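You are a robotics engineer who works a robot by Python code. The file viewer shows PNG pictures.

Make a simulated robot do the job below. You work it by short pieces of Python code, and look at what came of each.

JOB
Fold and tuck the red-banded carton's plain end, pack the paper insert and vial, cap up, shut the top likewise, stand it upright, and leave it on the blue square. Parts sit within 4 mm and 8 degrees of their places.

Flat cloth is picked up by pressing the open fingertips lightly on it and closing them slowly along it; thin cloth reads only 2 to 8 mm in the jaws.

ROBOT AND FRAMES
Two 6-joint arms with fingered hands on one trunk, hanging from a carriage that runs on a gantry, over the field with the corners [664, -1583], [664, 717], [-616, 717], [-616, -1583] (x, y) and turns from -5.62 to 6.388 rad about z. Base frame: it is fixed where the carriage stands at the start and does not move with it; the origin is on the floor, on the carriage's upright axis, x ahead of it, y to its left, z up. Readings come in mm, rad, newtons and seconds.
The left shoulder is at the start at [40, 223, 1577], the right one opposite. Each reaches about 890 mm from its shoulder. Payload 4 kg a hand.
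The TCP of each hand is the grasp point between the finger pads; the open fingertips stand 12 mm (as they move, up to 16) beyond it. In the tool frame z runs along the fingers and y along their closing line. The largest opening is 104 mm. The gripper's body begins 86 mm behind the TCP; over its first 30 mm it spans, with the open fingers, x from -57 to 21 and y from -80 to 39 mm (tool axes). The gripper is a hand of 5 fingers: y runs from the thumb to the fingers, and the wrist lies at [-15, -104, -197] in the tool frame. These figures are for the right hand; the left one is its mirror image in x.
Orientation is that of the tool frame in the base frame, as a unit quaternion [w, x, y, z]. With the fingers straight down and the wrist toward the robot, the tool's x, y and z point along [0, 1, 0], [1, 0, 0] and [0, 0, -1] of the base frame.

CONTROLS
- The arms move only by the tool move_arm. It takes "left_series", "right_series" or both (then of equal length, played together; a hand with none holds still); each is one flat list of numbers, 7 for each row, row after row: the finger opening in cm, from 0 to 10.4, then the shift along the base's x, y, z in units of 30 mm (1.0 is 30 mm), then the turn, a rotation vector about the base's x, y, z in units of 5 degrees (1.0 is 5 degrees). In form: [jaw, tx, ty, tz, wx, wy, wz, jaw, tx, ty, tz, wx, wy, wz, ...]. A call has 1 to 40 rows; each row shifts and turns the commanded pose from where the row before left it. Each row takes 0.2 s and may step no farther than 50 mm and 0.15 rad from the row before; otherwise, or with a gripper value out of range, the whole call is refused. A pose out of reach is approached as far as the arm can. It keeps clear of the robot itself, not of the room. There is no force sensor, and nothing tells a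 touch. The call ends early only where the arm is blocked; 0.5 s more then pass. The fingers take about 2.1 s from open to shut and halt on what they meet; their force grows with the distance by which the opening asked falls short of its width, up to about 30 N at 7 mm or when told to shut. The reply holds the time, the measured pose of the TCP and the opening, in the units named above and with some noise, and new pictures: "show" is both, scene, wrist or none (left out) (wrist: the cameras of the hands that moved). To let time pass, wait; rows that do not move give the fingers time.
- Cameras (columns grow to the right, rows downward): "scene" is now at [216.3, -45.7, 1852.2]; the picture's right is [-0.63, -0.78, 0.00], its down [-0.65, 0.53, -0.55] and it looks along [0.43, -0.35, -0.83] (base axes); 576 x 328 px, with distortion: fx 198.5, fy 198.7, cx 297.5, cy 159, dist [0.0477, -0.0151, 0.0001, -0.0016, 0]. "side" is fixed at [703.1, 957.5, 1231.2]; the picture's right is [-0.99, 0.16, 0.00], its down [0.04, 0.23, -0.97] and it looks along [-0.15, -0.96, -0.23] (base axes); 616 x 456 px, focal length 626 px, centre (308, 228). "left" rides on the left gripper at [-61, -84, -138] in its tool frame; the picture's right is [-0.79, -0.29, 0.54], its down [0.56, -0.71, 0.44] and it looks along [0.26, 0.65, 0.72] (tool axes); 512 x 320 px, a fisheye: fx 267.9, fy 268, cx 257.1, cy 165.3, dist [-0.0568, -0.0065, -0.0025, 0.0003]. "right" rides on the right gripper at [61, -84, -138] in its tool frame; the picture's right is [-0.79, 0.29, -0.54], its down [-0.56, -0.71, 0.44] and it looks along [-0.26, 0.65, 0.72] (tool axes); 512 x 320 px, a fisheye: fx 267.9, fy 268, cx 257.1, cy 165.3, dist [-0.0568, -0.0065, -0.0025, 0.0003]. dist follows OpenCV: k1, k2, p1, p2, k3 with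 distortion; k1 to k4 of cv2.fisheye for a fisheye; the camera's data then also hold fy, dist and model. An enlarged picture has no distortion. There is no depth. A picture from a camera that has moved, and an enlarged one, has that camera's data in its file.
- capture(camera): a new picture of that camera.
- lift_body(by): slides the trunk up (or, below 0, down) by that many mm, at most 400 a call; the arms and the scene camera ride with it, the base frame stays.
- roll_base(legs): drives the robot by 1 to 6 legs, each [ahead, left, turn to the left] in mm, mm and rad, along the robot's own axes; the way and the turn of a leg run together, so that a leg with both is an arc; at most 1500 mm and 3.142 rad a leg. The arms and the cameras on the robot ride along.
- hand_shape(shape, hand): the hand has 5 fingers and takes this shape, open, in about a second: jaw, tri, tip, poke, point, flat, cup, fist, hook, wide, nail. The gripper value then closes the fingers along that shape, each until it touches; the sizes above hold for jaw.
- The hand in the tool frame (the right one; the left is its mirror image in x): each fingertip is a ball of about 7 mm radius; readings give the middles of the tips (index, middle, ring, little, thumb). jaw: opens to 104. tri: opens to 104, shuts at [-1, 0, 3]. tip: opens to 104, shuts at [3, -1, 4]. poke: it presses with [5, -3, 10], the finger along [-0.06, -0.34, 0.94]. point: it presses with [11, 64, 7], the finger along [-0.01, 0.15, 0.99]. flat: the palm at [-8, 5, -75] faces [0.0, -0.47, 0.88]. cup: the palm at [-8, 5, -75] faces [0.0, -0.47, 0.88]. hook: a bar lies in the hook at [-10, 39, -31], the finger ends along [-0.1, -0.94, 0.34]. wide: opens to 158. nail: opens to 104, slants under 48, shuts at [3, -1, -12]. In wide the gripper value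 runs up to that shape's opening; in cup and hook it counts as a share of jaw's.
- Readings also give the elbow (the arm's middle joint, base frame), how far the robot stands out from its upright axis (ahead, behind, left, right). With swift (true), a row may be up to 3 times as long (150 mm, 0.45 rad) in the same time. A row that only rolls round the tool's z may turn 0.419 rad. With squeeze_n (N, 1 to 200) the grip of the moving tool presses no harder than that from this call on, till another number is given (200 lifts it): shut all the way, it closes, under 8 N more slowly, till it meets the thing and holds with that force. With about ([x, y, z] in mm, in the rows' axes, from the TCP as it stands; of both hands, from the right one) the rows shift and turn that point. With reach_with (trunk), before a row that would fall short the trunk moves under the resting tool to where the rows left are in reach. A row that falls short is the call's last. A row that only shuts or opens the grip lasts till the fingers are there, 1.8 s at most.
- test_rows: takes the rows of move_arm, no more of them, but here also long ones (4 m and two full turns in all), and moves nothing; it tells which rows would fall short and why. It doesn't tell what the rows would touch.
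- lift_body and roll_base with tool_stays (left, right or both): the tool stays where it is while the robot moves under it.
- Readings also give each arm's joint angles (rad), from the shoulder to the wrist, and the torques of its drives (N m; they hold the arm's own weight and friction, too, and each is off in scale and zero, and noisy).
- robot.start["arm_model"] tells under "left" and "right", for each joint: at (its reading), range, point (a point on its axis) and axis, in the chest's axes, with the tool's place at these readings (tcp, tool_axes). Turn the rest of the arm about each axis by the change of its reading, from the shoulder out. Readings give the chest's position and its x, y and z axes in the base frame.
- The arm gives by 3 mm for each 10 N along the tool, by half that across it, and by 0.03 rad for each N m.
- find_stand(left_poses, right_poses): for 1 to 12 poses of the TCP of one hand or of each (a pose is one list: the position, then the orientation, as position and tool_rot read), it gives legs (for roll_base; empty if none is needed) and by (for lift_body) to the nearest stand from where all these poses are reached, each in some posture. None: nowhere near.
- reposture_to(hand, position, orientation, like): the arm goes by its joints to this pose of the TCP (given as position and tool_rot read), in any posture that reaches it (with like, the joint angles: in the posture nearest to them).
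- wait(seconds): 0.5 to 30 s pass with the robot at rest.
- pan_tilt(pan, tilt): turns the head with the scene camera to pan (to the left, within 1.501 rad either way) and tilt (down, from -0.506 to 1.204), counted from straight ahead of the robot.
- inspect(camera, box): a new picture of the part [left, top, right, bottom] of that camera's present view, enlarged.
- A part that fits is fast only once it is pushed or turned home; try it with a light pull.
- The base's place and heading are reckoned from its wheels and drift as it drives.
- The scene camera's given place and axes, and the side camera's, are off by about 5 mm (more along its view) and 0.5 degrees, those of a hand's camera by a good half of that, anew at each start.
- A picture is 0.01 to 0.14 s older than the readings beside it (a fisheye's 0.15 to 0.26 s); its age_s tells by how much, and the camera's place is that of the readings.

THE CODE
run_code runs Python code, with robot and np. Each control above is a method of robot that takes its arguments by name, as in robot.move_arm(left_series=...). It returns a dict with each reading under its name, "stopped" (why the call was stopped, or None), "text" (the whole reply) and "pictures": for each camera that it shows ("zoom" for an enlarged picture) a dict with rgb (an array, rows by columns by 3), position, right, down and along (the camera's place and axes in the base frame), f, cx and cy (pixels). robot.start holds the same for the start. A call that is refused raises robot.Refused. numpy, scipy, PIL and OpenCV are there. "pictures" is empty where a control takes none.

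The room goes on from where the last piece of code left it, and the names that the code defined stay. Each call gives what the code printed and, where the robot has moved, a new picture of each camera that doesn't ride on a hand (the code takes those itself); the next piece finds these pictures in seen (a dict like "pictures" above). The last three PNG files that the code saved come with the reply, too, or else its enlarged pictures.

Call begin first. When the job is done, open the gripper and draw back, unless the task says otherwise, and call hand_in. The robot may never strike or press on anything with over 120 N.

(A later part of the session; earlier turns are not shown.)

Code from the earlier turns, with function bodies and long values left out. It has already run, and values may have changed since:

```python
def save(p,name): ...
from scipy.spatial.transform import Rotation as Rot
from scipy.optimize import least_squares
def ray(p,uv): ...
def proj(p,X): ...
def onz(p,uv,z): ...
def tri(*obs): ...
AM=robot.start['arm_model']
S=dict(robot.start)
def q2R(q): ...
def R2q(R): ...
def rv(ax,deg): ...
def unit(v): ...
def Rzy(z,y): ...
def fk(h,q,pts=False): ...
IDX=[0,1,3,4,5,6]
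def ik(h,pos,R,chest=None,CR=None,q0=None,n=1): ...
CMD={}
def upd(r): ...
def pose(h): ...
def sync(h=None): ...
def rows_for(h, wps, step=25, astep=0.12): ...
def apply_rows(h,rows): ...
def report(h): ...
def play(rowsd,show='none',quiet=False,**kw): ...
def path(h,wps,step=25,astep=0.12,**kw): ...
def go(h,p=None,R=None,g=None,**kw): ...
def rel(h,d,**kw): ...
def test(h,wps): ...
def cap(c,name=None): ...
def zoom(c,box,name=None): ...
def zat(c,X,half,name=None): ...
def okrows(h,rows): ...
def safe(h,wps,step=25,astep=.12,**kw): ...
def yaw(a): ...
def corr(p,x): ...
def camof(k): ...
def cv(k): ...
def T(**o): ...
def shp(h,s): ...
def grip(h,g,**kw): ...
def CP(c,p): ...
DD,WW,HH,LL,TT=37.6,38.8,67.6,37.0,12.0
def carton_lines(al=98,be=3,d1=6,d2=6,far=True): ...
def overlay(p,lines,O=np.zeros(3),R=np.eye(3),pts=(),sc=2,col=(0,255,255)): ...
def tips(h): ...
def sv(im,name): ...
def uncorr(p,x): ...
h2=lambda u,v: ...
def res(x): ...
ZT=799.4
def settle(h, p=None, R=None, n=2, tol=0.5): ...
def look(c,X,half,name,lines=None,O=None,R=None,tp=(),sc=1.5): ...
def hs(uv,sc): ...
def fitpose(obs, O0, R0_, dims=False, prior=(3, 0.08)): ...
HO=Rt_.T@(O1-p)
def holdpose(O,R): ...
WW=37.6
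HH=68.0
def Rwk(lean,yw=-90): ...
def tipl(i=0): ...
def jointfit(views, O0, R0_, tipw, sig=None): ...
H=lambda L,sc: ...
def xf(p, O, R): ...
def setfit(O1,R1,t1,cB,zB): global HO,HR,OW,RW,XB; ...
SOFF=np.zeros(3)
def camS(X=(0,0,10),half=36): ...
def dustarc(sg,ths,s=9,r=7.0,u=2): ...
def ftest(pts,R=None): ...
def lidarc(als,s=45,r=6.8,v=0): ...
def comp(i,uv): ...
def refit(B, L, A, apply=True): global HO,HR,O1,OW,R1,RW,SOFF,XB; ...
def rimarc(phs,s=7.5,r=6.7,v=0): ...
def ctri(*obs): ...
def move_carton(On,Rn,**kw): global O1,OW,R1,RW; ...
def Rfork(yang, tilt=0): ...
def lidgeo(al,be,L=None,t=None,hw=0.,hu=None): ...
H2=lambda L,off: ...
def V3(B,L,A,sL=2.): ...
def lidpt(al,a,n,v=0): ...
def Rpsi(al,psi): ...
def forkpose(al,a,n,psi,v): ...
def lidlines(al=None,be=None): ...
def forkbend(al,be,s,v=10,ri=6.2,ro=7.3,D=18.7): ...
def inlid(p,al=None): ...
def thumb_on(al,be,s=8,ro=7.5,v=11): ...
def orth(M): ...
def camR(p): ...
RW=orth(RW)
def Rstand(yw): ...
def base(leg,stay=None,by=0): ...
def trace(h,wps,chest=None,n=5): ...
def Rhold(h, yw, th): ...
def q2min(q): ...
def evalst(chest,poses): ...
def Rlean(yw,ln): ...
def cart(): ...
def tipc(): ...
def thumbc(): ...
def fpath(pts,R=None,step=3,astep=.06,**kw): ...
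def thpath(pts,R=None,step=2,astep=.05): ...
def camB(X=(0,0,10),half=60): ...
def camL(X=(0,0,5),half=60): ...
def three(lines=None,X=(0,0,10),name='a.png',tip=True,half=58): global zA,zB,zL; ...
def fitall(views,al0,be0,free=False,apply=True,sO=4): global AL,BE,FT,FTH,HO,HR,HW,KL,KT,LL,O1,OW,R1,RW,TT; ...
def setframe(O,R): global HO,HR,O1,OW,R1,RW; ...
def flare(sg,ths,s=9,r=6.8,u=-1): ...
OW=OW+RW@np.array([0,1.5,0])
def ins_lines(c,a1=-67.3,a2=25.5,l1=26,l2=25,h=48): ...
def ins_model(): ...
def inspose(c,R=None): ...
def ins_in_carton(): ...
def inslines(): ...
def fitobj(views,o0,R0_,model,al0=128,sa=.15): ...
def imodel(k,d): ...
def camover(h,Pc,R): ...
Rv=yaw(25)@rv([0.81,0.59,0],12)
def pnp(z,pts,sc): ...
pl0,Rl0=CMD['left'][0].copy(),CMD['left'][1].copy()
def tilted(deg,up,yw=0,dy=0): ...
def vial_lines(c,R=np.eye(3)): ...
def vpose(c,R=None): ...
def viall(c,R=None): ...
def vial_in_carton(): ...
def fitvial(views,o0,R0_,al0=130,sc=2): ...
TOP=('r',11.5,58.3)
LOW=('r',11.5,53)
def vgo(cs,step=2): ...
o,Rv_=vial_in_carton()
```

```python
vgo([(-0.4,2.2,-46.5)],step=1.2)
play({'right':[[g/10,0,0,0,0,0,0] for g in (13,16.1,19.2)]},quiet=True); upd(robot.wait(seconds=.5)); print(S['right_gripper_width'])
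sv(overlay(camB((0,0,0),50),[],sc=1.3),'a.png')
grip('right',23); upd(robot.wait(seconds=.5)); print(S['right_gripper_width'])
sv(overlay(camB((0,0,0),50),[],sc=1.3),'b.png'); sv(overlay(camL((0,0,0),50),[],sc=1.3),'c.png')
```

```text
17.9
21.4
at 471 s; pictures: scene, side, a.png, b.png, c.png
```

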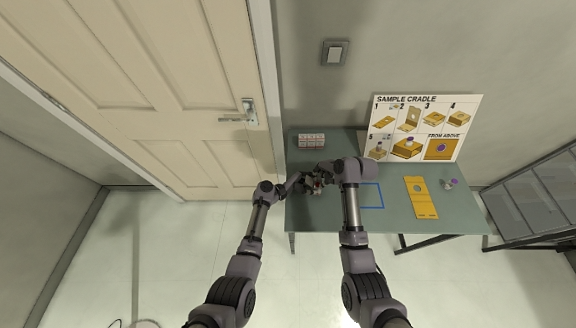

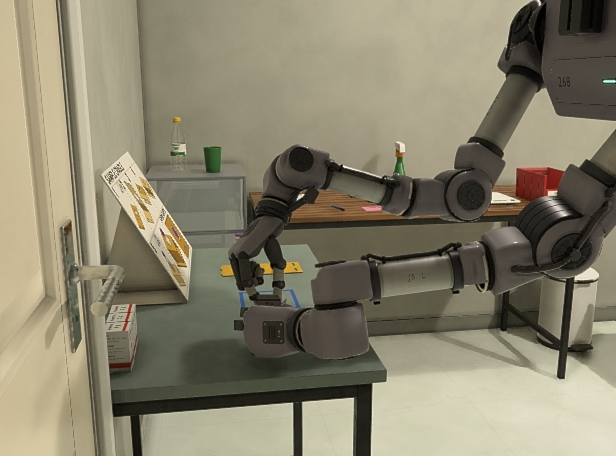

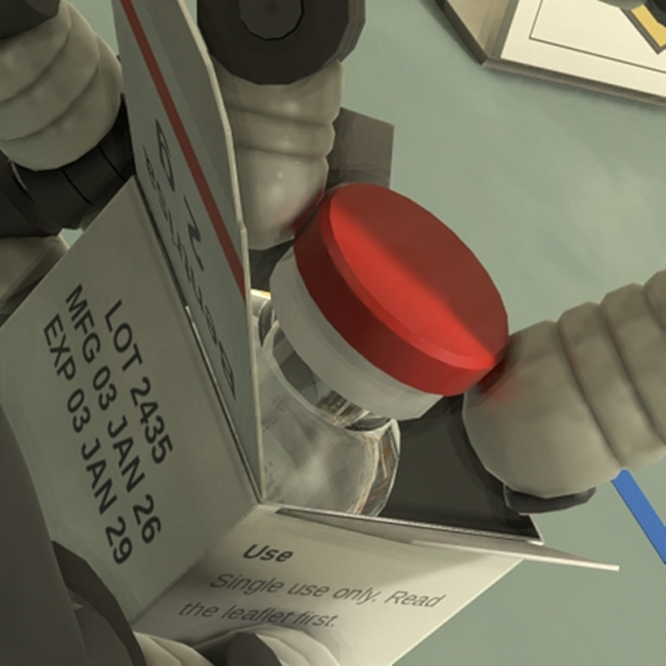

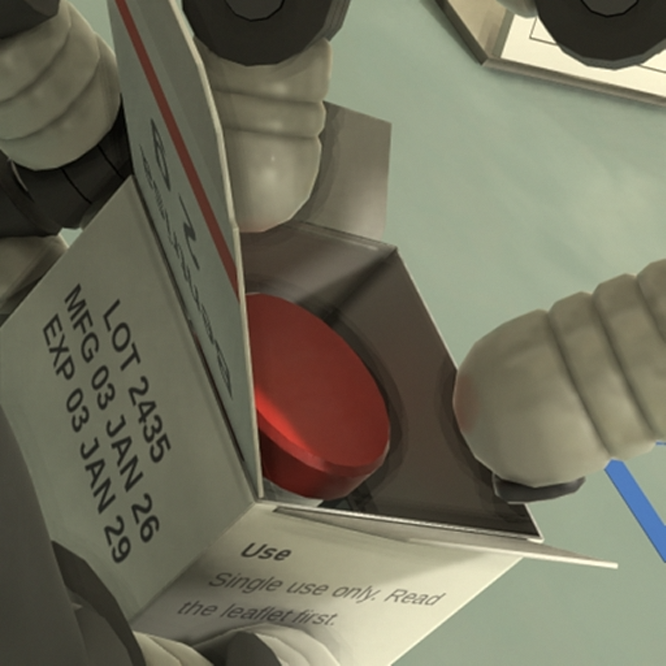

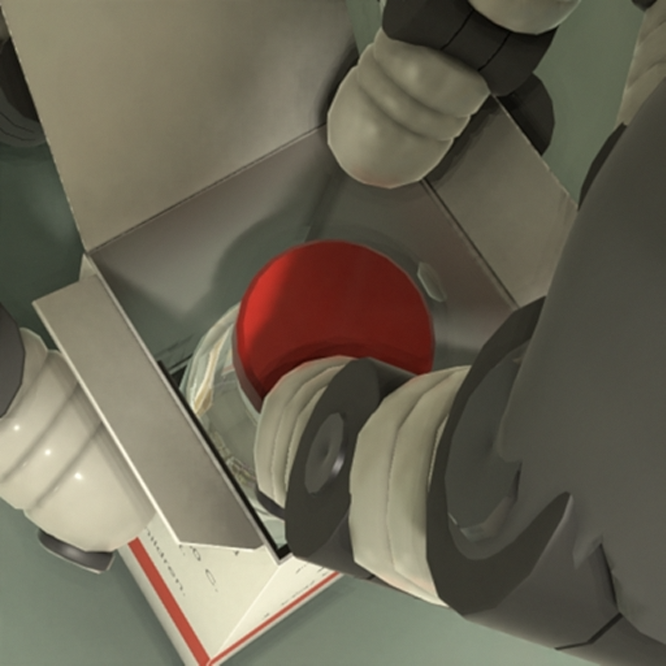

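```python
rel('right',[0,0,50],step=6,quiet=True)
safe('right',[camover('right',OW+[0,0,175],Rv)],step=15,astep=.1)
upd(robot.wait(seconds=1))
zL=camL((0,0,-10),48); zB=camB((0,0,-5),45)
sv(overlay(zL,[],sc=2),'a.png'); sv(overlay(zB,[],sc=2),'b.png')
```

```text
right pos [683.7 -44.6 887.9] err [ 2.72  3.52 -0.38] aerr [ 0.12  0.   -0.38] w 24.4 q [ 0.71 -0.23  1.02  0.07 -1.32 -0.28]
at 476 s; pictures: scene, side, a.png, b.png
```

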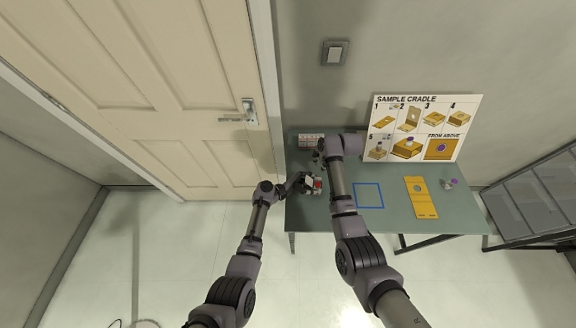

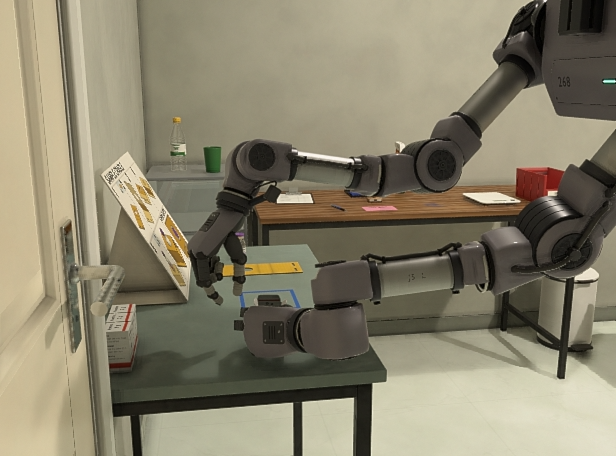

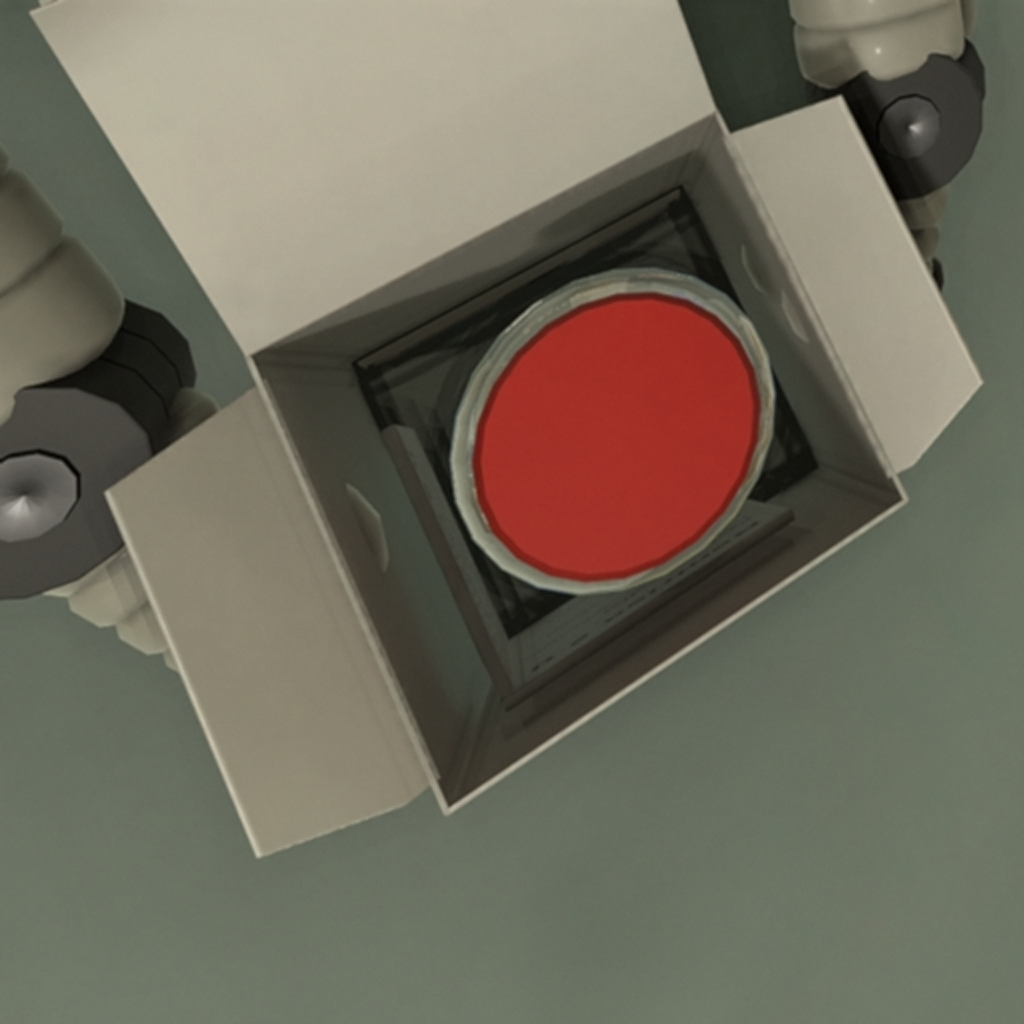

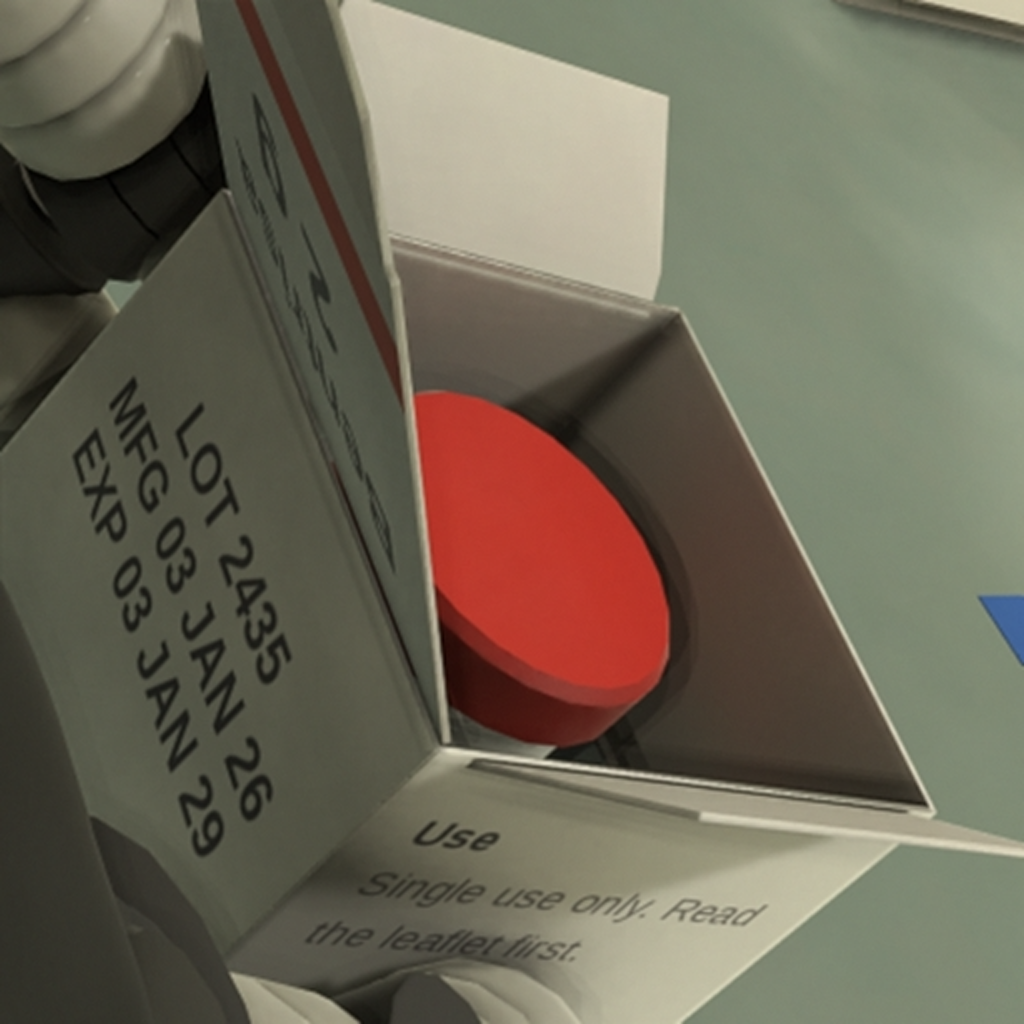

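```python
vB=[((-1,-1,0),(443,748)),((1,-1,0),(934,812)),((1,1,0),(680,310)),((-1,1,0),(226,190)),(TOP,(450,391)),(TOP,(600,478)),(TOP,(669,620)),(TOP,(600,708)),(TOP,(480,650)),(LOW,(560,746)),(LOW,(480,720))]
vL=[((-1,-1,0),(251,355)),((1,-1,0),(447,814)),((1,1,0),(908,500)),((-1,1,0),(718,113)),(TOP,(473,460)),(TOP,(600,582)),(TOP,(760,410)),(TOP,(640,293)),('s',(452,460)),('s',(600,595)),('s',(775,410)),('s',(640,268))][:8]
o3,R3,cs=fitvial([(zB,1.,vB),(zL,3.,vL)],np.array([0,2,-67.]),np.eye(3))
print('cap top',o3+R3@[0,0,58.3],'axis',R3[:,2])
sv(np.hstack([overlay(c,carton_lines(None,3,None,None)+viall(o3,R3),sc=1.25) for c in cs]),'a.png')
```

```text
shift [-0.2  -0.28  2.76] rot [-0.2   1.43] al 130.0 dr 1.0306884352538919e-19
res [-1.3  0.4 -0.1 -3.6  0.6 -0.9  0.7  2.8 -2.8  1.3 -1.5  4.   2.5 -3.2 -6.6 -0.3  1.2  0.3 -0.6 -0.7 -0.1 -1.1  0.4 -0.5 -0.9 -2.3 -1.9]
cams [[-0.4  -0.22  0.64]
 [ 0.95 -5.73  2.72]]
cap top [ 1.25  1.92 -5.96] axis [0.02 0.   1.  ]
at 476 s; pictures: a.png
```

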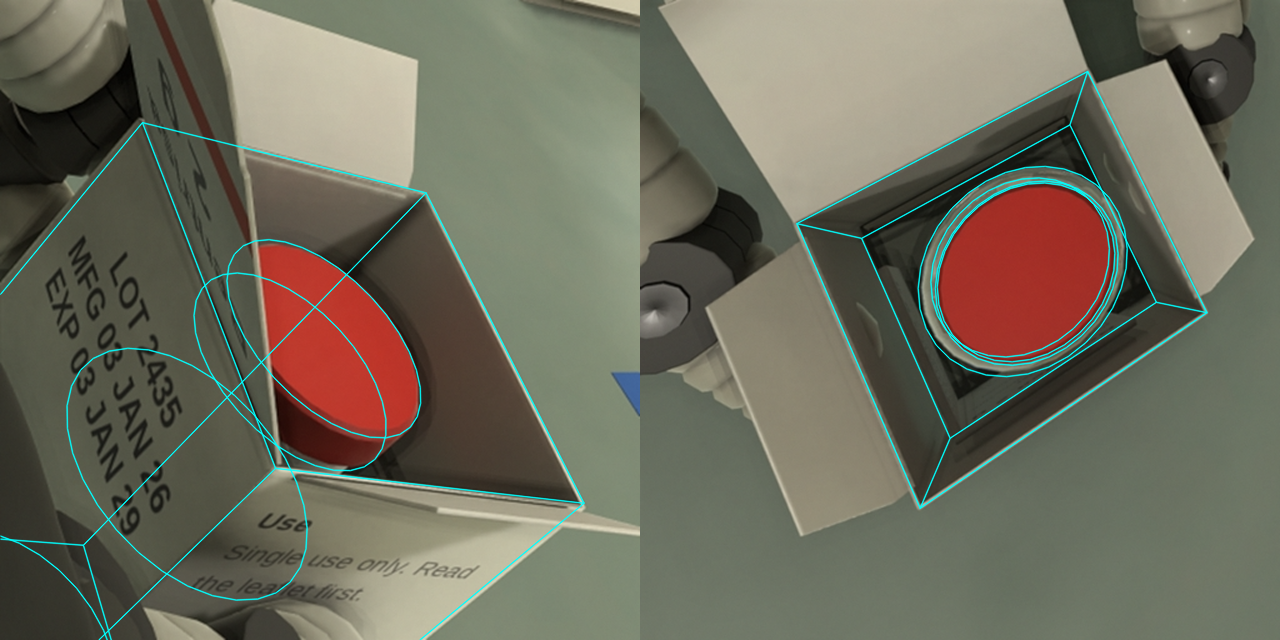

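```python
rel('right',[0,-40,90],step=20,quiet=True)
safe('right',[(np.array([540,-260,1020.]),yaw(20))],step=30)
print(S['chest position'])
ctrW=OW.copy()
def lyaw(d,dx=0,dy=0,up=0):
    D=rv([0,0,1],d); c=np.array([ctrW[0],ctrW[1],pl0[2]]); return (c+[dx,dy,up]+D@(pl0-c),D@Rl0)
print(pl0,CMD['left'][0])
for ch in [(37,50,1324),(37,-60,1324),(0,-120,1324),(0,-180,1324)]:
    print(ch)
    for d in (0,25,50):
        q,e,m=ik('left',*lyaw(d),chest=ch); print('  ',d,q[IDX],round(e,3),'q2margin %.2f'%(q[1]-q2min(q)))
qh=np.array(S['left_joint angles'])
for ch in [(37,50,1324),(37,120,1324),(88,50,1314),(88,-27,1314)]:
    print(ch)
    for d in (-48,-25,0):
        q,e,m=ik('right',np.array([609,-33,ZT+47]),Rhold('right',d,20),chest=ch,q0=qh); print('  ',d,q[IDX],round(e,3),'q2margin %.2f'%(q[1]-q2min(q)))
```

```text
right pos [ 542.5 -258.7 1020.3] err [2.5 1.3 0.3] aerr [-0.19  0.13 -0.05] w 24.4 q [ 0.28  0.37  2.11  0.56 -1.71 -0.06]
[37.3, 50.8, 1324.3]
[610.59 -26.04 846.4 ] [610.59 -26.04 846.4 ]
(37, 50, 1324)
   0 [ 0.42 -0.21  1.01  1.13 -0.92 -0.17] 0.0 q2margin 0.05
   25 [ 0.15 -0.39  1.31  0.79 -0.54  0.08] 0.0 q2margin -0.22
   50 [ 0.04 -0.38  1.22  2.86 -0.01 -1.91] 0.042 q2margin -0.24
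(37, -60, 1324)
   0 [ 0.39 -0.01  1.09  1.3  -1.04 -0.16] 0.0 q2margin 0.25
   25 [ 0.11 -0.16  1.45  0.96 -0.64  0.15] 0.0 q2margin 0.00
   50 [-0.02 -0.4   1.45  0.34 -0.19  0.59] 0.015 q2margin -0.28
(0, -120, 1324)
   0 [ 0.6   0.11  0.74  1.46 -1.09 -0.33] 0.0 q2margin 0.38
   25 [ 0.23 -0.01  1.32  1.13 -0.65  0.12] 0.0 q2margin 0.19
   50 [ 0.08 -0.26  1.38  0.34 -0.21  0.74] 0.0 q2margin -0.11
(0, -180, 1324)
   0 [ 0.7   0.2   0.52  1.57 -1.17 -0.47] 0.0 q2margin 0.48
   25 [ 0.24  0.13  1.29  1.3  -0.68  0.08] 0.0 q2margin 0.33
   50 [ 0.07 -0.12  1.43  0.5  -0.26  0.71] 0.0 q2margin 0.03
(37, 50, 1324)
   -48 [-0.02 -0.34  1.35 -0.32 -0.05  1.33] 0.02 q2margin -0.22
   -25 [ 0.05 -0.11  1.51  0.89 -0.52  0.29] 0.0 q2margin 0.02
   0 [ 0.28  0.07  1.25  1.32 -0.93 -0.06] 0.0 q2margin 0.29
(37, 120, 1324)
   -48 [-0.03 -0.2   1.46  0.03 -0.14  1.12] 0.0 q2margin -0.08
   -25 [ 0.05  0.07  1.52  1.07 -0.53  0.29] 0.0 q2margin 0.20
   0 [ 0.3   0.22  1.19  1.49 -0.98 -0.12] 0.0 q2margin 0.44
(88, 50, 1314)
   -48 [-0.18 -0.4   1.63  0.14 -0.17  0.8 ] 0.014 q2margin -0.28
   -25 [-0.1  -0.14  1.71  0.84 -0.56  0.32] 0.0 q2margin -0.02
   0 [ 0.1   0.07  1.51  1.27 -0.94  0.05] 0.0 q2margin 0.23
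(88, -27, 1314)
   -48 [-0.18 -0.3   1.55  2.86  0.07 -1.82] 0.046 q2margin -0.18
   -25 [-0.1  -0.35  1.65  0.71 -0.54  0.23] 0.0 q2margin -0.23
   0 [ 0.1  -0.12  1.5   1.07 -0.93  0.05] 0.0 q2margin 0.03
at 480 s; pictures: scene, side
```

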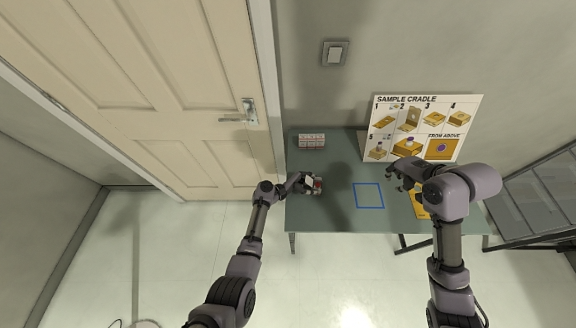

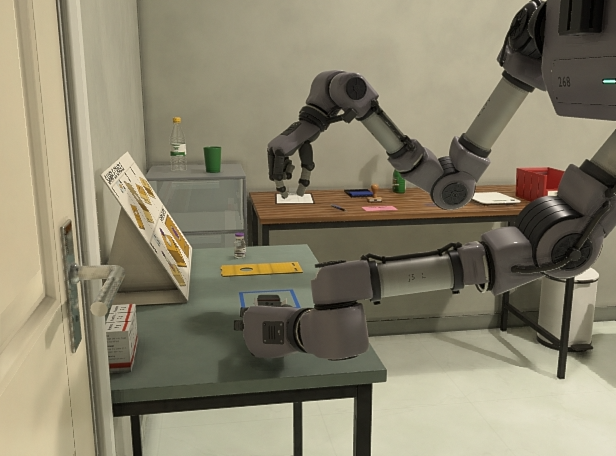

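```python
def scan(h,poses,chests,q0):
    out=[]
    for ch in chests:
        q=q0.copy(); ms=[]
        for p,R in poses:
            q,e,m=ik(h,p,R,chest=ch,q0=q)
            if e>1e-3: ms.append(-1); break
            ms.append(min(q[1]-q2min(q)+.1,abs(q[5])-.2,q[IDX][2]-.4,m))
        out.append((min(ms),ch,q[IDX].round(2)))
    out.sort(key=lambda t:-t[0]); return out
import itertools
chs=list(itertools.product((-60,0,60),(-120,-180,-240,-300),(1200,1260,1324,1400,1480)))
for o in scan('left',[lyaw(d) for d in (0,17,34,50)],chs,qh)[:6]: print(o)
chs=list(itertools.product((-60,0,60),(120,180,240,300),(1200,1260,1324,1400,1480)))
for o in scan('right',[(np.array([609,-33,ZT+47]),Rhold('right',d,20)) for d in (0,-16,-32,-48)],chs,qh)[:6]: print(o)
print({k:v for k,v in S.items() if 'stand' in k or 'out' in k})
```

```text
(np.float64(0.3481128668131403), (0, -300, 1200), array([ 0.05,  0.2 ,  1.78,  0.45, -0.55,  1.11]))
(np.float64(0.3228112281972623), (60, -300, 1200), array([-0.13,  0.24,  1.95,  0.4 , -0.52,  1.2 ]))
(np.float64(0.2663273361556736), (-60, -240, 1200), array([ 0.23,  0.01,  1.59,  0.33, -0.55,  1.03]))
(np.float64(0.2457811197007018), (0, -240, 1200), array([ 0.06,  0.01,  1.8 ,  0.3 , -0.59,  1.06]))
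(np.float64(0.2330111145979276), (60, -240, 1260), array([-0.13,  0.01,  1.82,  0.41, -0.44,  0.95]))
(np.float64(0.23017210119534437), (0, -240, 1260), array([ 0.05,  0.01,  1.64,  0.42, -0.43,  0.94]))
(np.float64(0.3144216892039174), (0, 240, 1200), array([ 0.05,  0.12,  1.76,  0.19, -0.51,  1.29]))
(np.float64(0.3077828466372629), (60, 240, 1200), array([-0.13,  0.15,  1.93,  0.15, -0.51,  1.35]))
(np.float64(0.28589075531634006), (-60, 240, 1200), array([ 0.23,  0.1 ,  1.55,  0.22, -0.49,  1.23]))
(np.float64(0.2605697650635566), (0, 300, 1200), array([ 0.04,  0.3 ,  1.72,  0.33, -0.46,  1.33]))
(np.float64(0.243316789464083), (-60, 180, 1200), array([ 0.23, -0.06,  1.55,  0.06, -0.49,  1.24]))
(np.float64(0.21934085876543363), (60, 300, 1200), array([-0.15,  0.36,  1.88,  0.23, -0.42,  1.48]))
{'stands out': [639.0, 94.0, 290.0, 415.0], 'left hand out of reach, approached as far as the arm can': "row 1 (row 1: the arm would meet the robot's body; short by 26.0 mm and 0.0 rad)", "left joints allow a turn about the tool's z of": [0.349, 0.0], "right joints allow a turn about the tool's z of": [1.92, -1.047]}
at 480 s; pictures: none, as the robot has not moved
```

```python
rel('right',[-30,0,90],step=30,quiet=True)
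grip('left',64); upd(robot.wait(seconds=.5))
rel('left',[0,0,5],quiet=True)
pb=pose('left')[0].copy()
base([-37,-310,0],stay='left',by=-64)
report('left'); report('right'); print(pb)
zz=look('left',OW+[0,0,-15],70,'a.png',carton_lines(126,3,-44,-44),OW,RW)
```

```text
chest [-0.6, -258.2, 1298.4]
left pos [612.5 -34.7 852.6] err [0. 0. 0.] aerr [0. 0. 0.] w 62.8 q [ 0.72  0.33  0.56  1.61 -1.28 -0.41]
right pos [ 470.8 -571.6 1087. ] err [0. 0. 0.] aerr [0. 0. 0.] w 24.4 q [ 0.4   0.52  2.3   0.76 -1.91  0.16]
[611.1 -28.9 851.2]
at 492 s; pictures: scene, side, a.png
```

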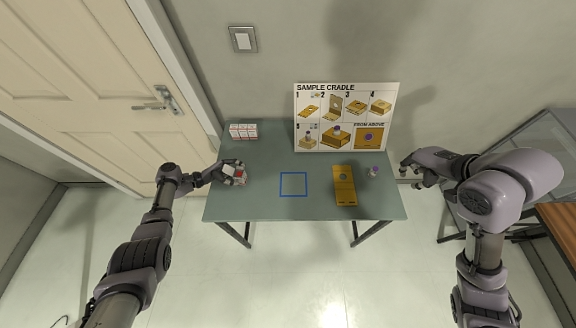

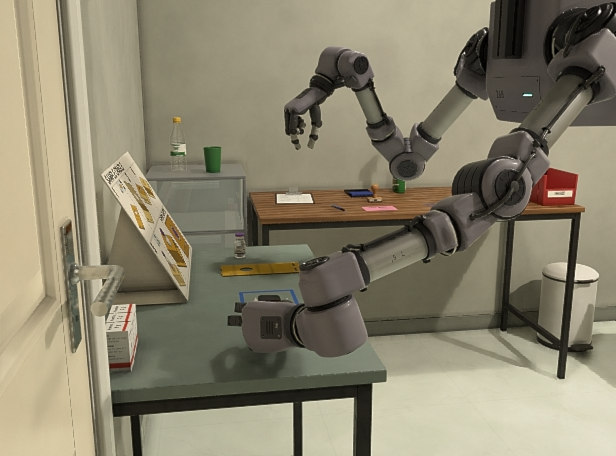

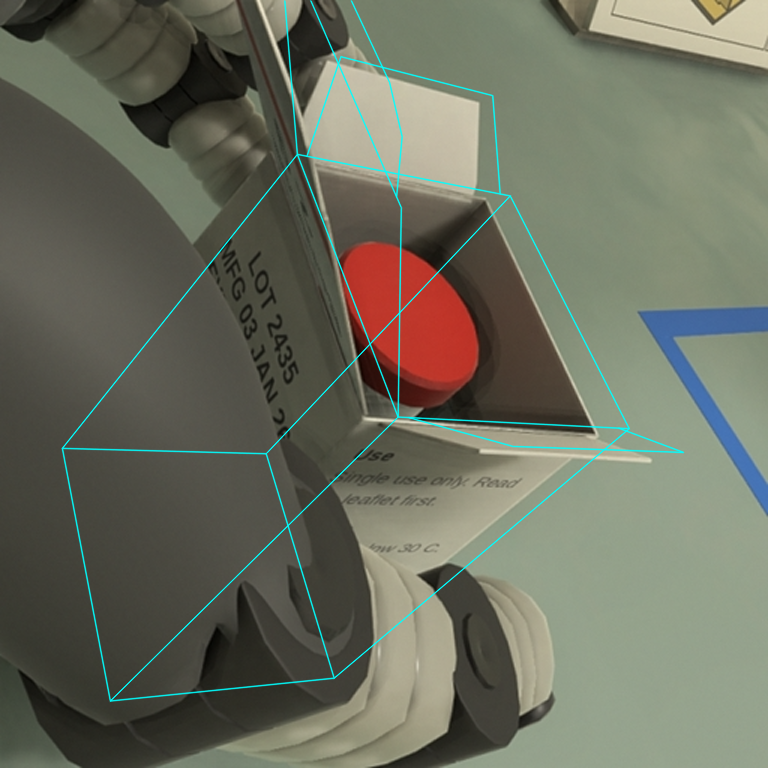

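```python
r=upd(robot.lift_body(by=-45,tool_stays='left')); print(r['text'][:300]); upd(robot.wait(seconds=1)); sync(); print(S['chest position']); report('left')
zz=look('left',OW+[0,0,-15],70,'a.png',[],sc=2)
```

```text
clock: 492.9
left_position: [612.8, -34.4, 852.9]
left_tool_rot: [0.371, 0.622, 0.533, -0.437]
left_gripper_width: 62.8
left_shape: tri
left_fingertips: [[-8.7, 38.9, 4.4], [9.9, 37.9, 3.9], [26.2, -7.1, -55.9], [42.1, -10.0, -62.5], [0.1, -40.6, 3.9]]
left_joint angles: [0.571, 0.361, 0.0, 0.949, 1
[-0.8, -258.5, 1254.8]
left pos [612.6 -34.7 852.6] err [0. 0. 0.] aerr [0. 0. 0.] w 62.8 q [ 0.57  0.36  0.95  1.59 -1.26 -0.14]
at 494 s; pictures: scene, side, a.png
```

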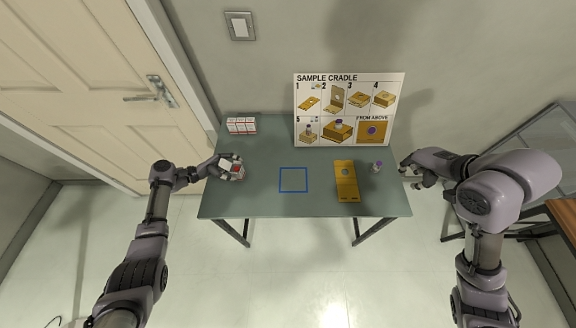

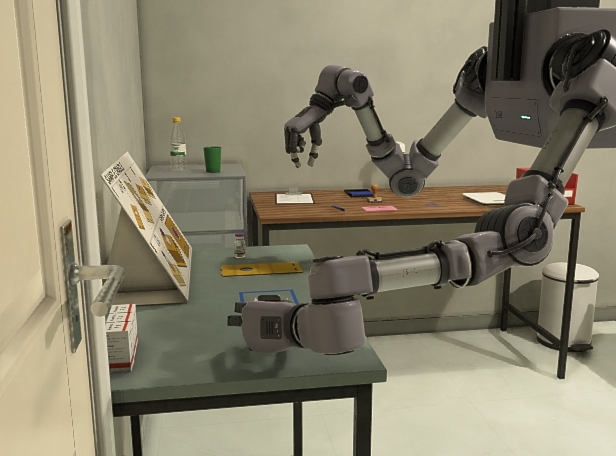

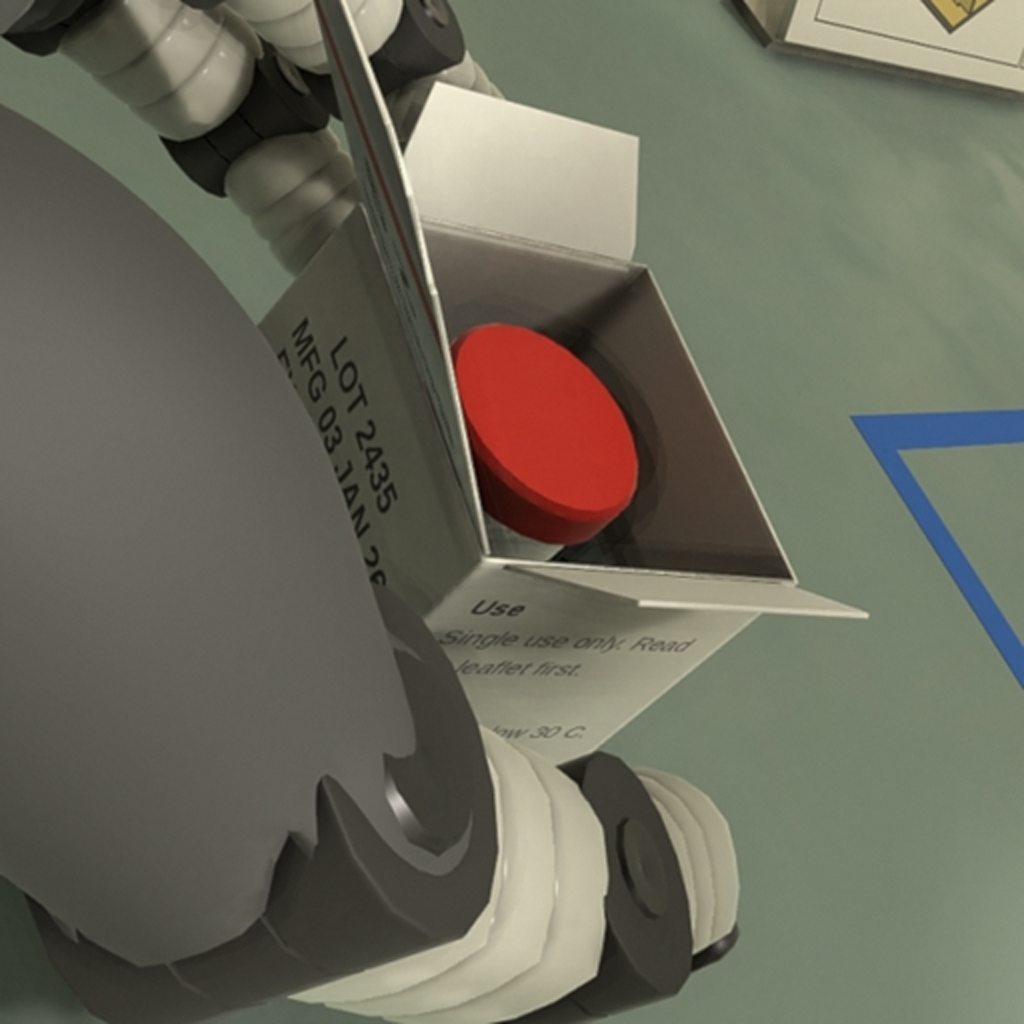

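```python
def fitup(z,pts,O0,yw0,sc=2,zs=1.5):
    # upright carton: x,y,z,yaw
    def f(x):
        R=Rot.from_rotvec([x[4],x[5],x[3]]).as_matrix()@rv([0,0,1],yw0); O=np.array(O0)+x[:3]
        return np.r_[np.concatenate([proj(z,O+R@np.array([k[0]*DD/2,k[1]*WW/2,-k[2]*HH]))[0]-hs(uv,sc) for k,uv in pts]),x[:2]/20,x[2]/zs,x[3]/.3,x[4:]/.006]
    s=least_squares(f,np.zeros(6)); x=s.x; print('O',np.array(O0)+x[:3],'yaw',yw0+np.degrees(x[3]),'res',s.fun[:-6].round(1))
    return np.array(O0)+x[:3],yw0+np.degrees(x[3])
Oc,yc=fitup(zz,[((-1,-1,0),(484,559)),((1,-1,0),(797,583)),((1,1,0),(648,268)),((-1,1,0),(360,203))],[609,-33,ZT+68],-98.5)
print('HO',HO,'carton-from-hand now',pose('left')[1].T@(Oc-pose('left')[0]))
```

```text
O [610.19 -30.76 868.17] yaw -98.63461265890477 res [-0.4  0.1  0.  -0.1 -0.  -0.3  0.4  0.3]
HO [-20.51   0.92  -5.09] carton-from-hand now [-13.41  -3.07  -8.63]
at 494 s; pictures: none, as the robot has not moved
```

```python
Rg=Rhold('left',yc+90,20); pg=Oc-Rg@HO; print(pg)
safe('left',[(pg,Rg)],step=4)
grip('left',44); grip('left',30,squeeze_n=2); upd(robot.wait(seconds=1)); print(S['left_gripper_width'])
def hyaw(h,c,d,p0,R0_):
    D=rv([0,0,1],d); c=np.array([c[0],c[1],p0[2]]); return (c+D@(p0-c),D@R0_)
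wps=[hyaw('left',Oc,d,pg+[0,0,.5],Rg) for d in (0,10,20,30,40,50)]
print(okrows('left',rows_for('left',wps,10,.05)))
safe('left',wps,step=10,astep=.05); upd(robot.wait(seconds=1))
zz=look('left',Oc+[0,0,-15],70,'a.png',carton_lines(126,3,-44,-44),Oc,rv([0,0,1],yc+50),sc=2)
```

```text
[609.61 -28.41 847.16]
left pos [608.7 -29.2 847.6] err [-0.91 -0.79  0.44] aerr [0.04 0.14 0.22] w 62.8 q [ 0.56  0.37  0.94  1.6  -1.25 -0.15]
34.2
every row is in reach
left pos [606.5 -30.6 848.6] err [-1.52 -0.91  0.94] aerr [-0.01 -0.17 -0.03] w 35.4 q [ 0.05  0.07  1.65  0.44 -0.43  0.97]
at 504 s; pictures: scene, side, a.png
```

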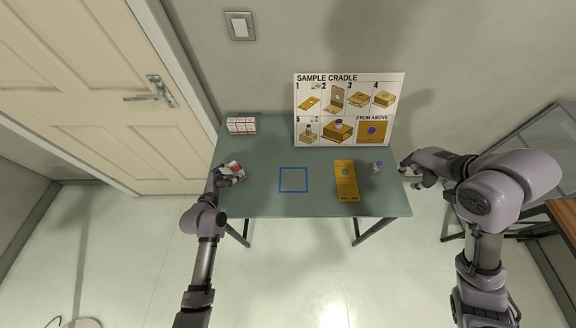

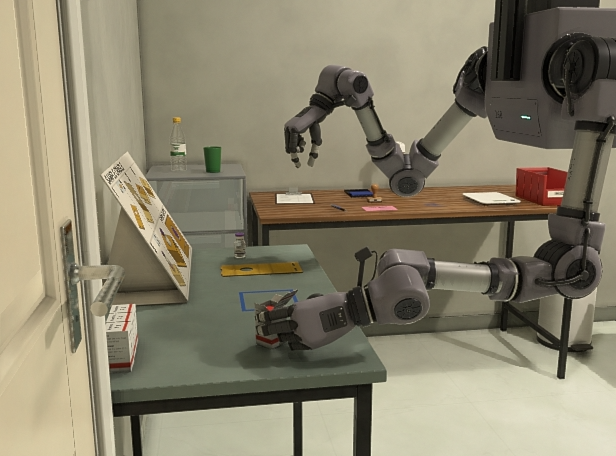

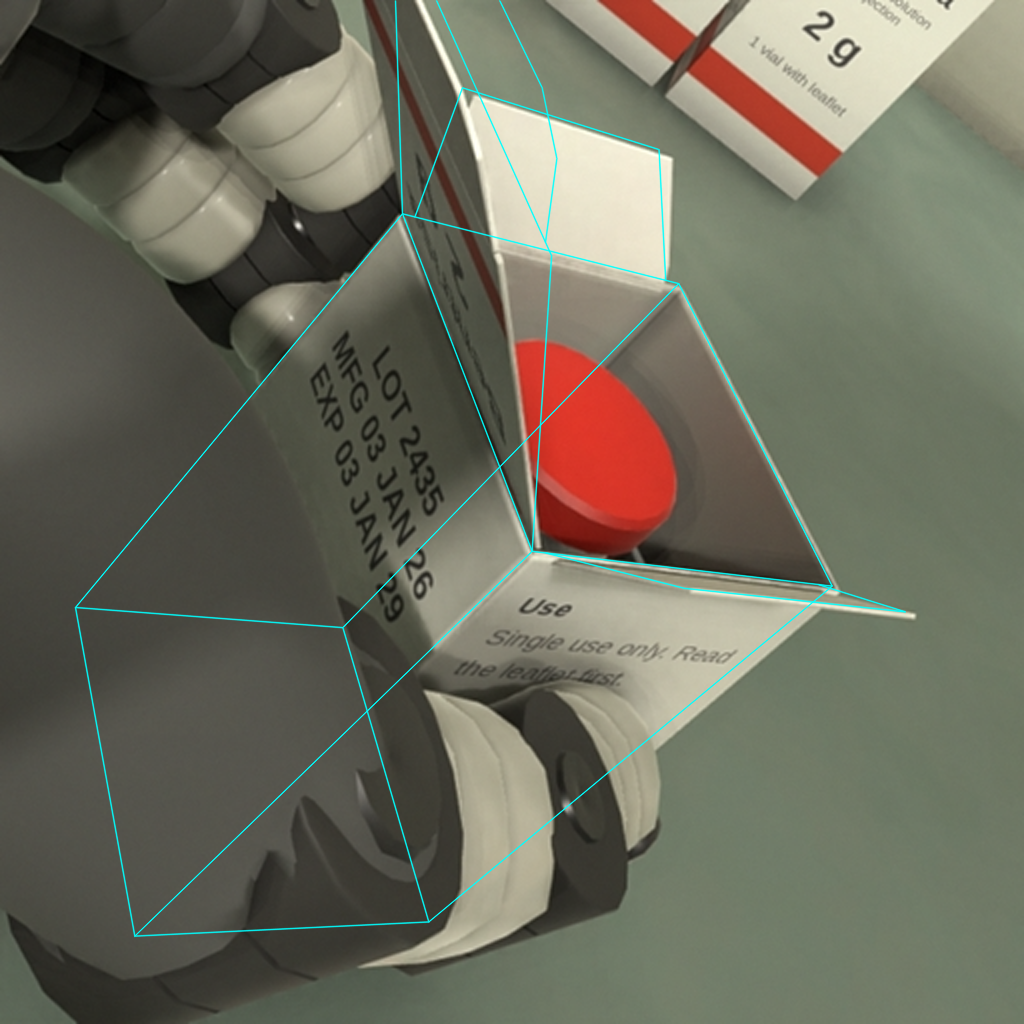

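```python
safe('left',[hyaw('left',Oc,58,pg+[0,0,.3],Rg)],step=10,astep=.05,quiet=True)
grip('left',44); grip('left',70); upd(robot.wait(seconds=.5))
d=CMD['left'][1][:,2].copy(); d[2]=0; d=unit(d)
p=CMD['left'][0]
wps=[(p-d*75+[0,0,3],None),(p-d*85+[0,30,80],None)]
print(okrows('left',rows_for('left',wps,10,.05)))
safe('left',wps[:1],step=8); upd(robot.wait(seconds=1))
zz=look('left',Oc+[0,0,-15],50,'a.png',carton_lines(130,3,-44,-44),Oc,rv([0,0,1],yc+58),sc=2)
safe('left',wps[1:],step=15)
zs=look('side',Oc+[0,0,-15],45,'b.png',carton_lines(130,3,-44,-44),Oc+SOFF,rv([0,0,1],yc+58),sc=2)
```

```text
every row is in reach
left pos [550.3  17.3 850.7] err [-0.68 -1.54  0.24] aerr [-0.04  0.09 -0.28] w 68.0 q [-0.14  0.13  1.77  0.13 -0.34  1.36]
left pos [543.5  55.9 926.7] err [ 0.11  0.55 -0.76] aerr [ 0.05  0.16 -0.39] w 68.0 q [-0.17  0.32  1.98  0.12 -0.51  1.56]
at 513 s; pictures: scene, side, a.png, b.png
```

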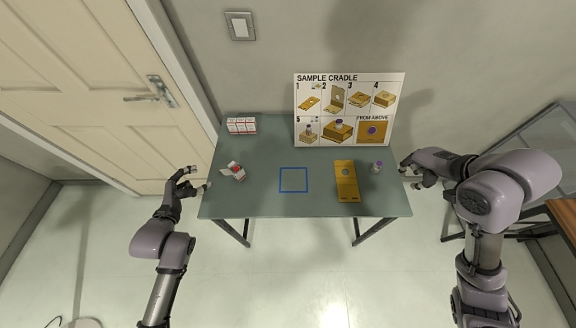

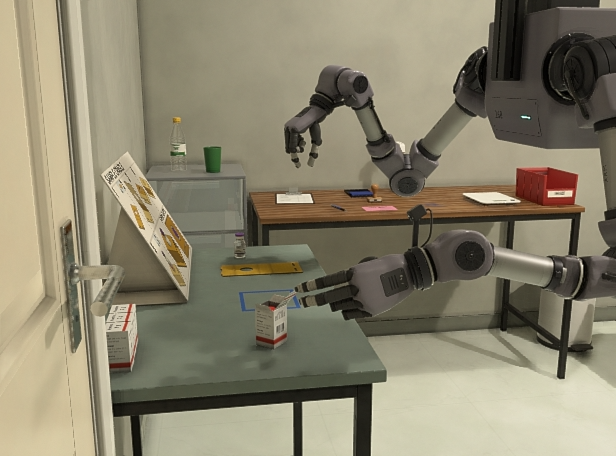

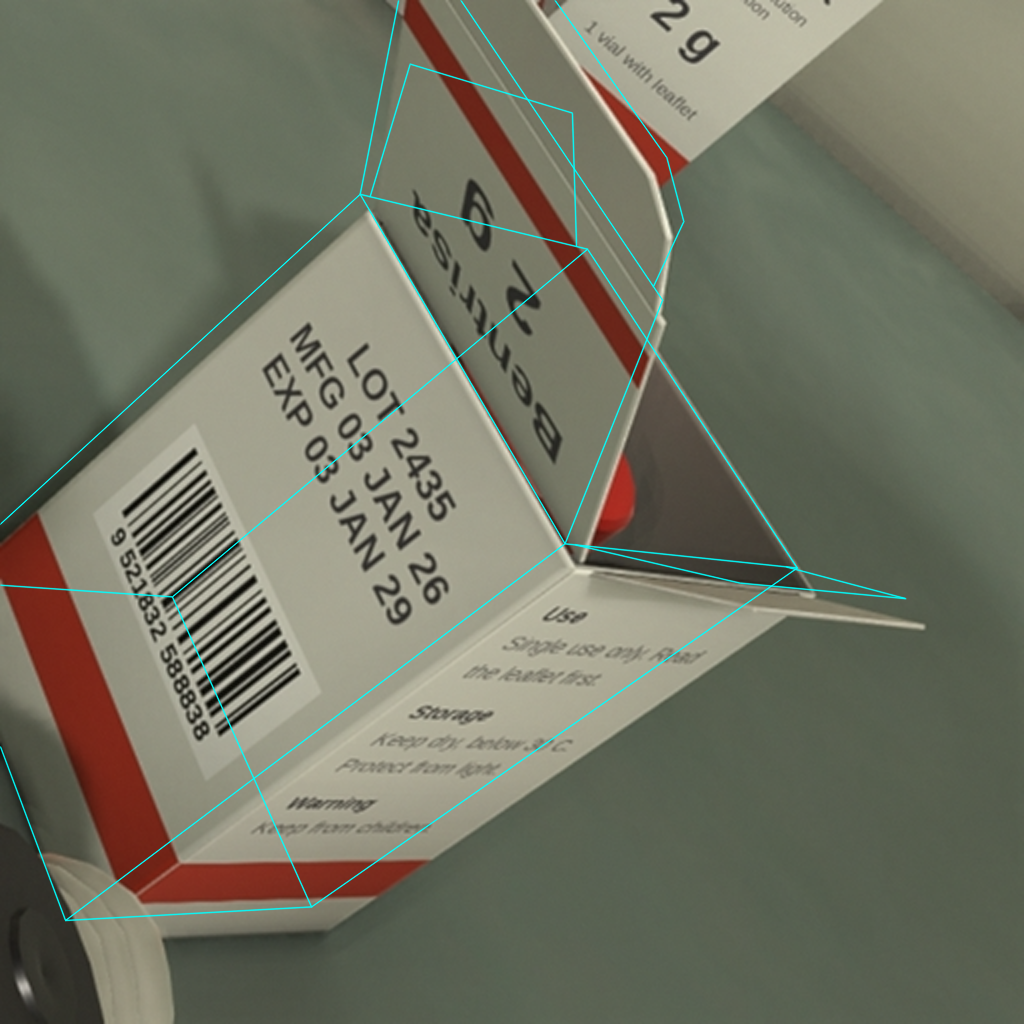

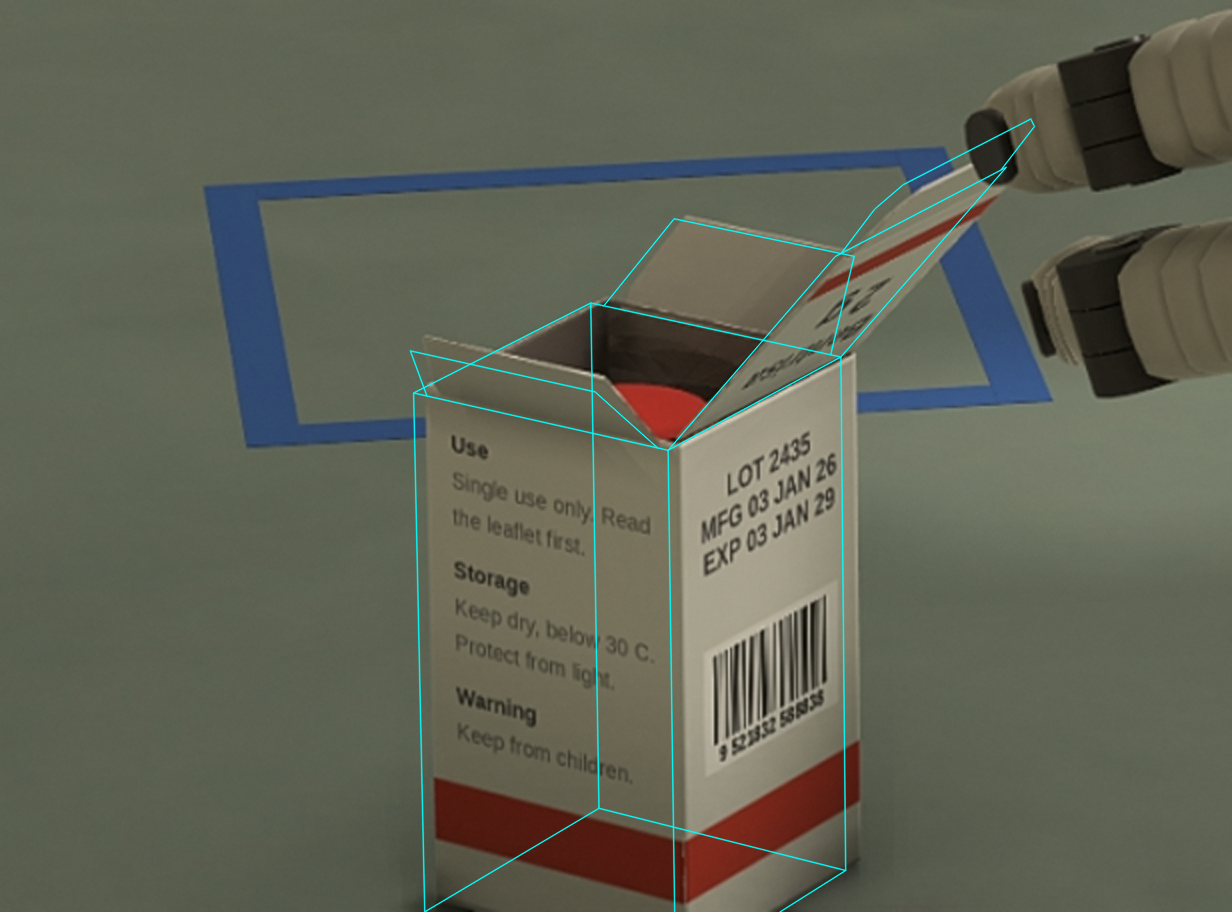

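```python
yc2=yc+58; print(yc2)
wl=[(np.array([520,70,1010.]),None),(np.array([500,60,1040.]),Rhold('left',15,30)),(np.array([480,20,1060.]),Rwk(40))]
trace('left',wl); print(okrows('left',rows_for('left',wl,30,.12)))
```

```text
-40.63461265890477
1.0 [-0.22  0.56  2.2   0.07 -0.67  1.85] err 0.000
1.0 [-0.38  1.43  2.17  1.11 -0.18  1.37] err 0.000
1.0 [-0.99  2.32  1.57  0.63  1.37  0.59] err 0.000
every row is in reach
at 513 s; pictures: scene, side
```

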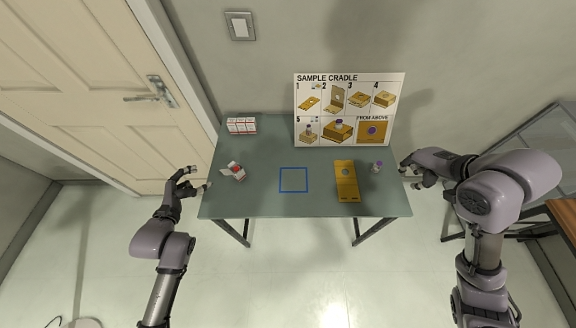

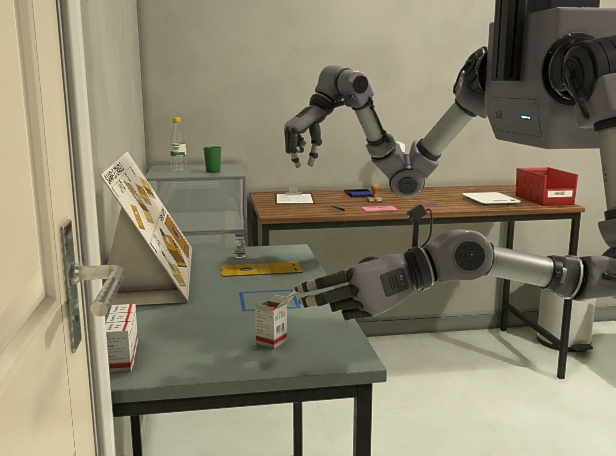

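```python
ch=np.array(S['chest position'])
for s in ik('left',ch+[521,-6,-420],Rwk(24),n=30): print(s[0][IDX],round(s[2],2))
wl=[(np.array([560,60,940.]),None),(np.array([570,60,945.]),Rhold('left',0,20))]
trace('left',wl); print(okrows('left',rows_for('left',wl,30,.12)))
print(AM['left']['range'])
```

```text
[ 0.45 -0.18  1.42  0.9  -1.68 -1.29] 0.22
[ 0.48 -0.03  1.04 -2.1   1.52  1.54] 0.37
1.0 [-0.11  0.33  1.97  0.14 -0.55  1.55] err 0.000
1.0 [ 0.3   0.7   1.46  1.8  -1.06  0.2 ] err 0.000
every row is in reach
[[-1.15192, 2.96706], [-0.40143, 2.56563], [0.0, 0.0], [0.03491, 2.51327], [-2.86234, 2.86234], [-2.00713, 2.00713], [-3.00197, 3.00197]]
at 513 s; pictures: scene, side
```

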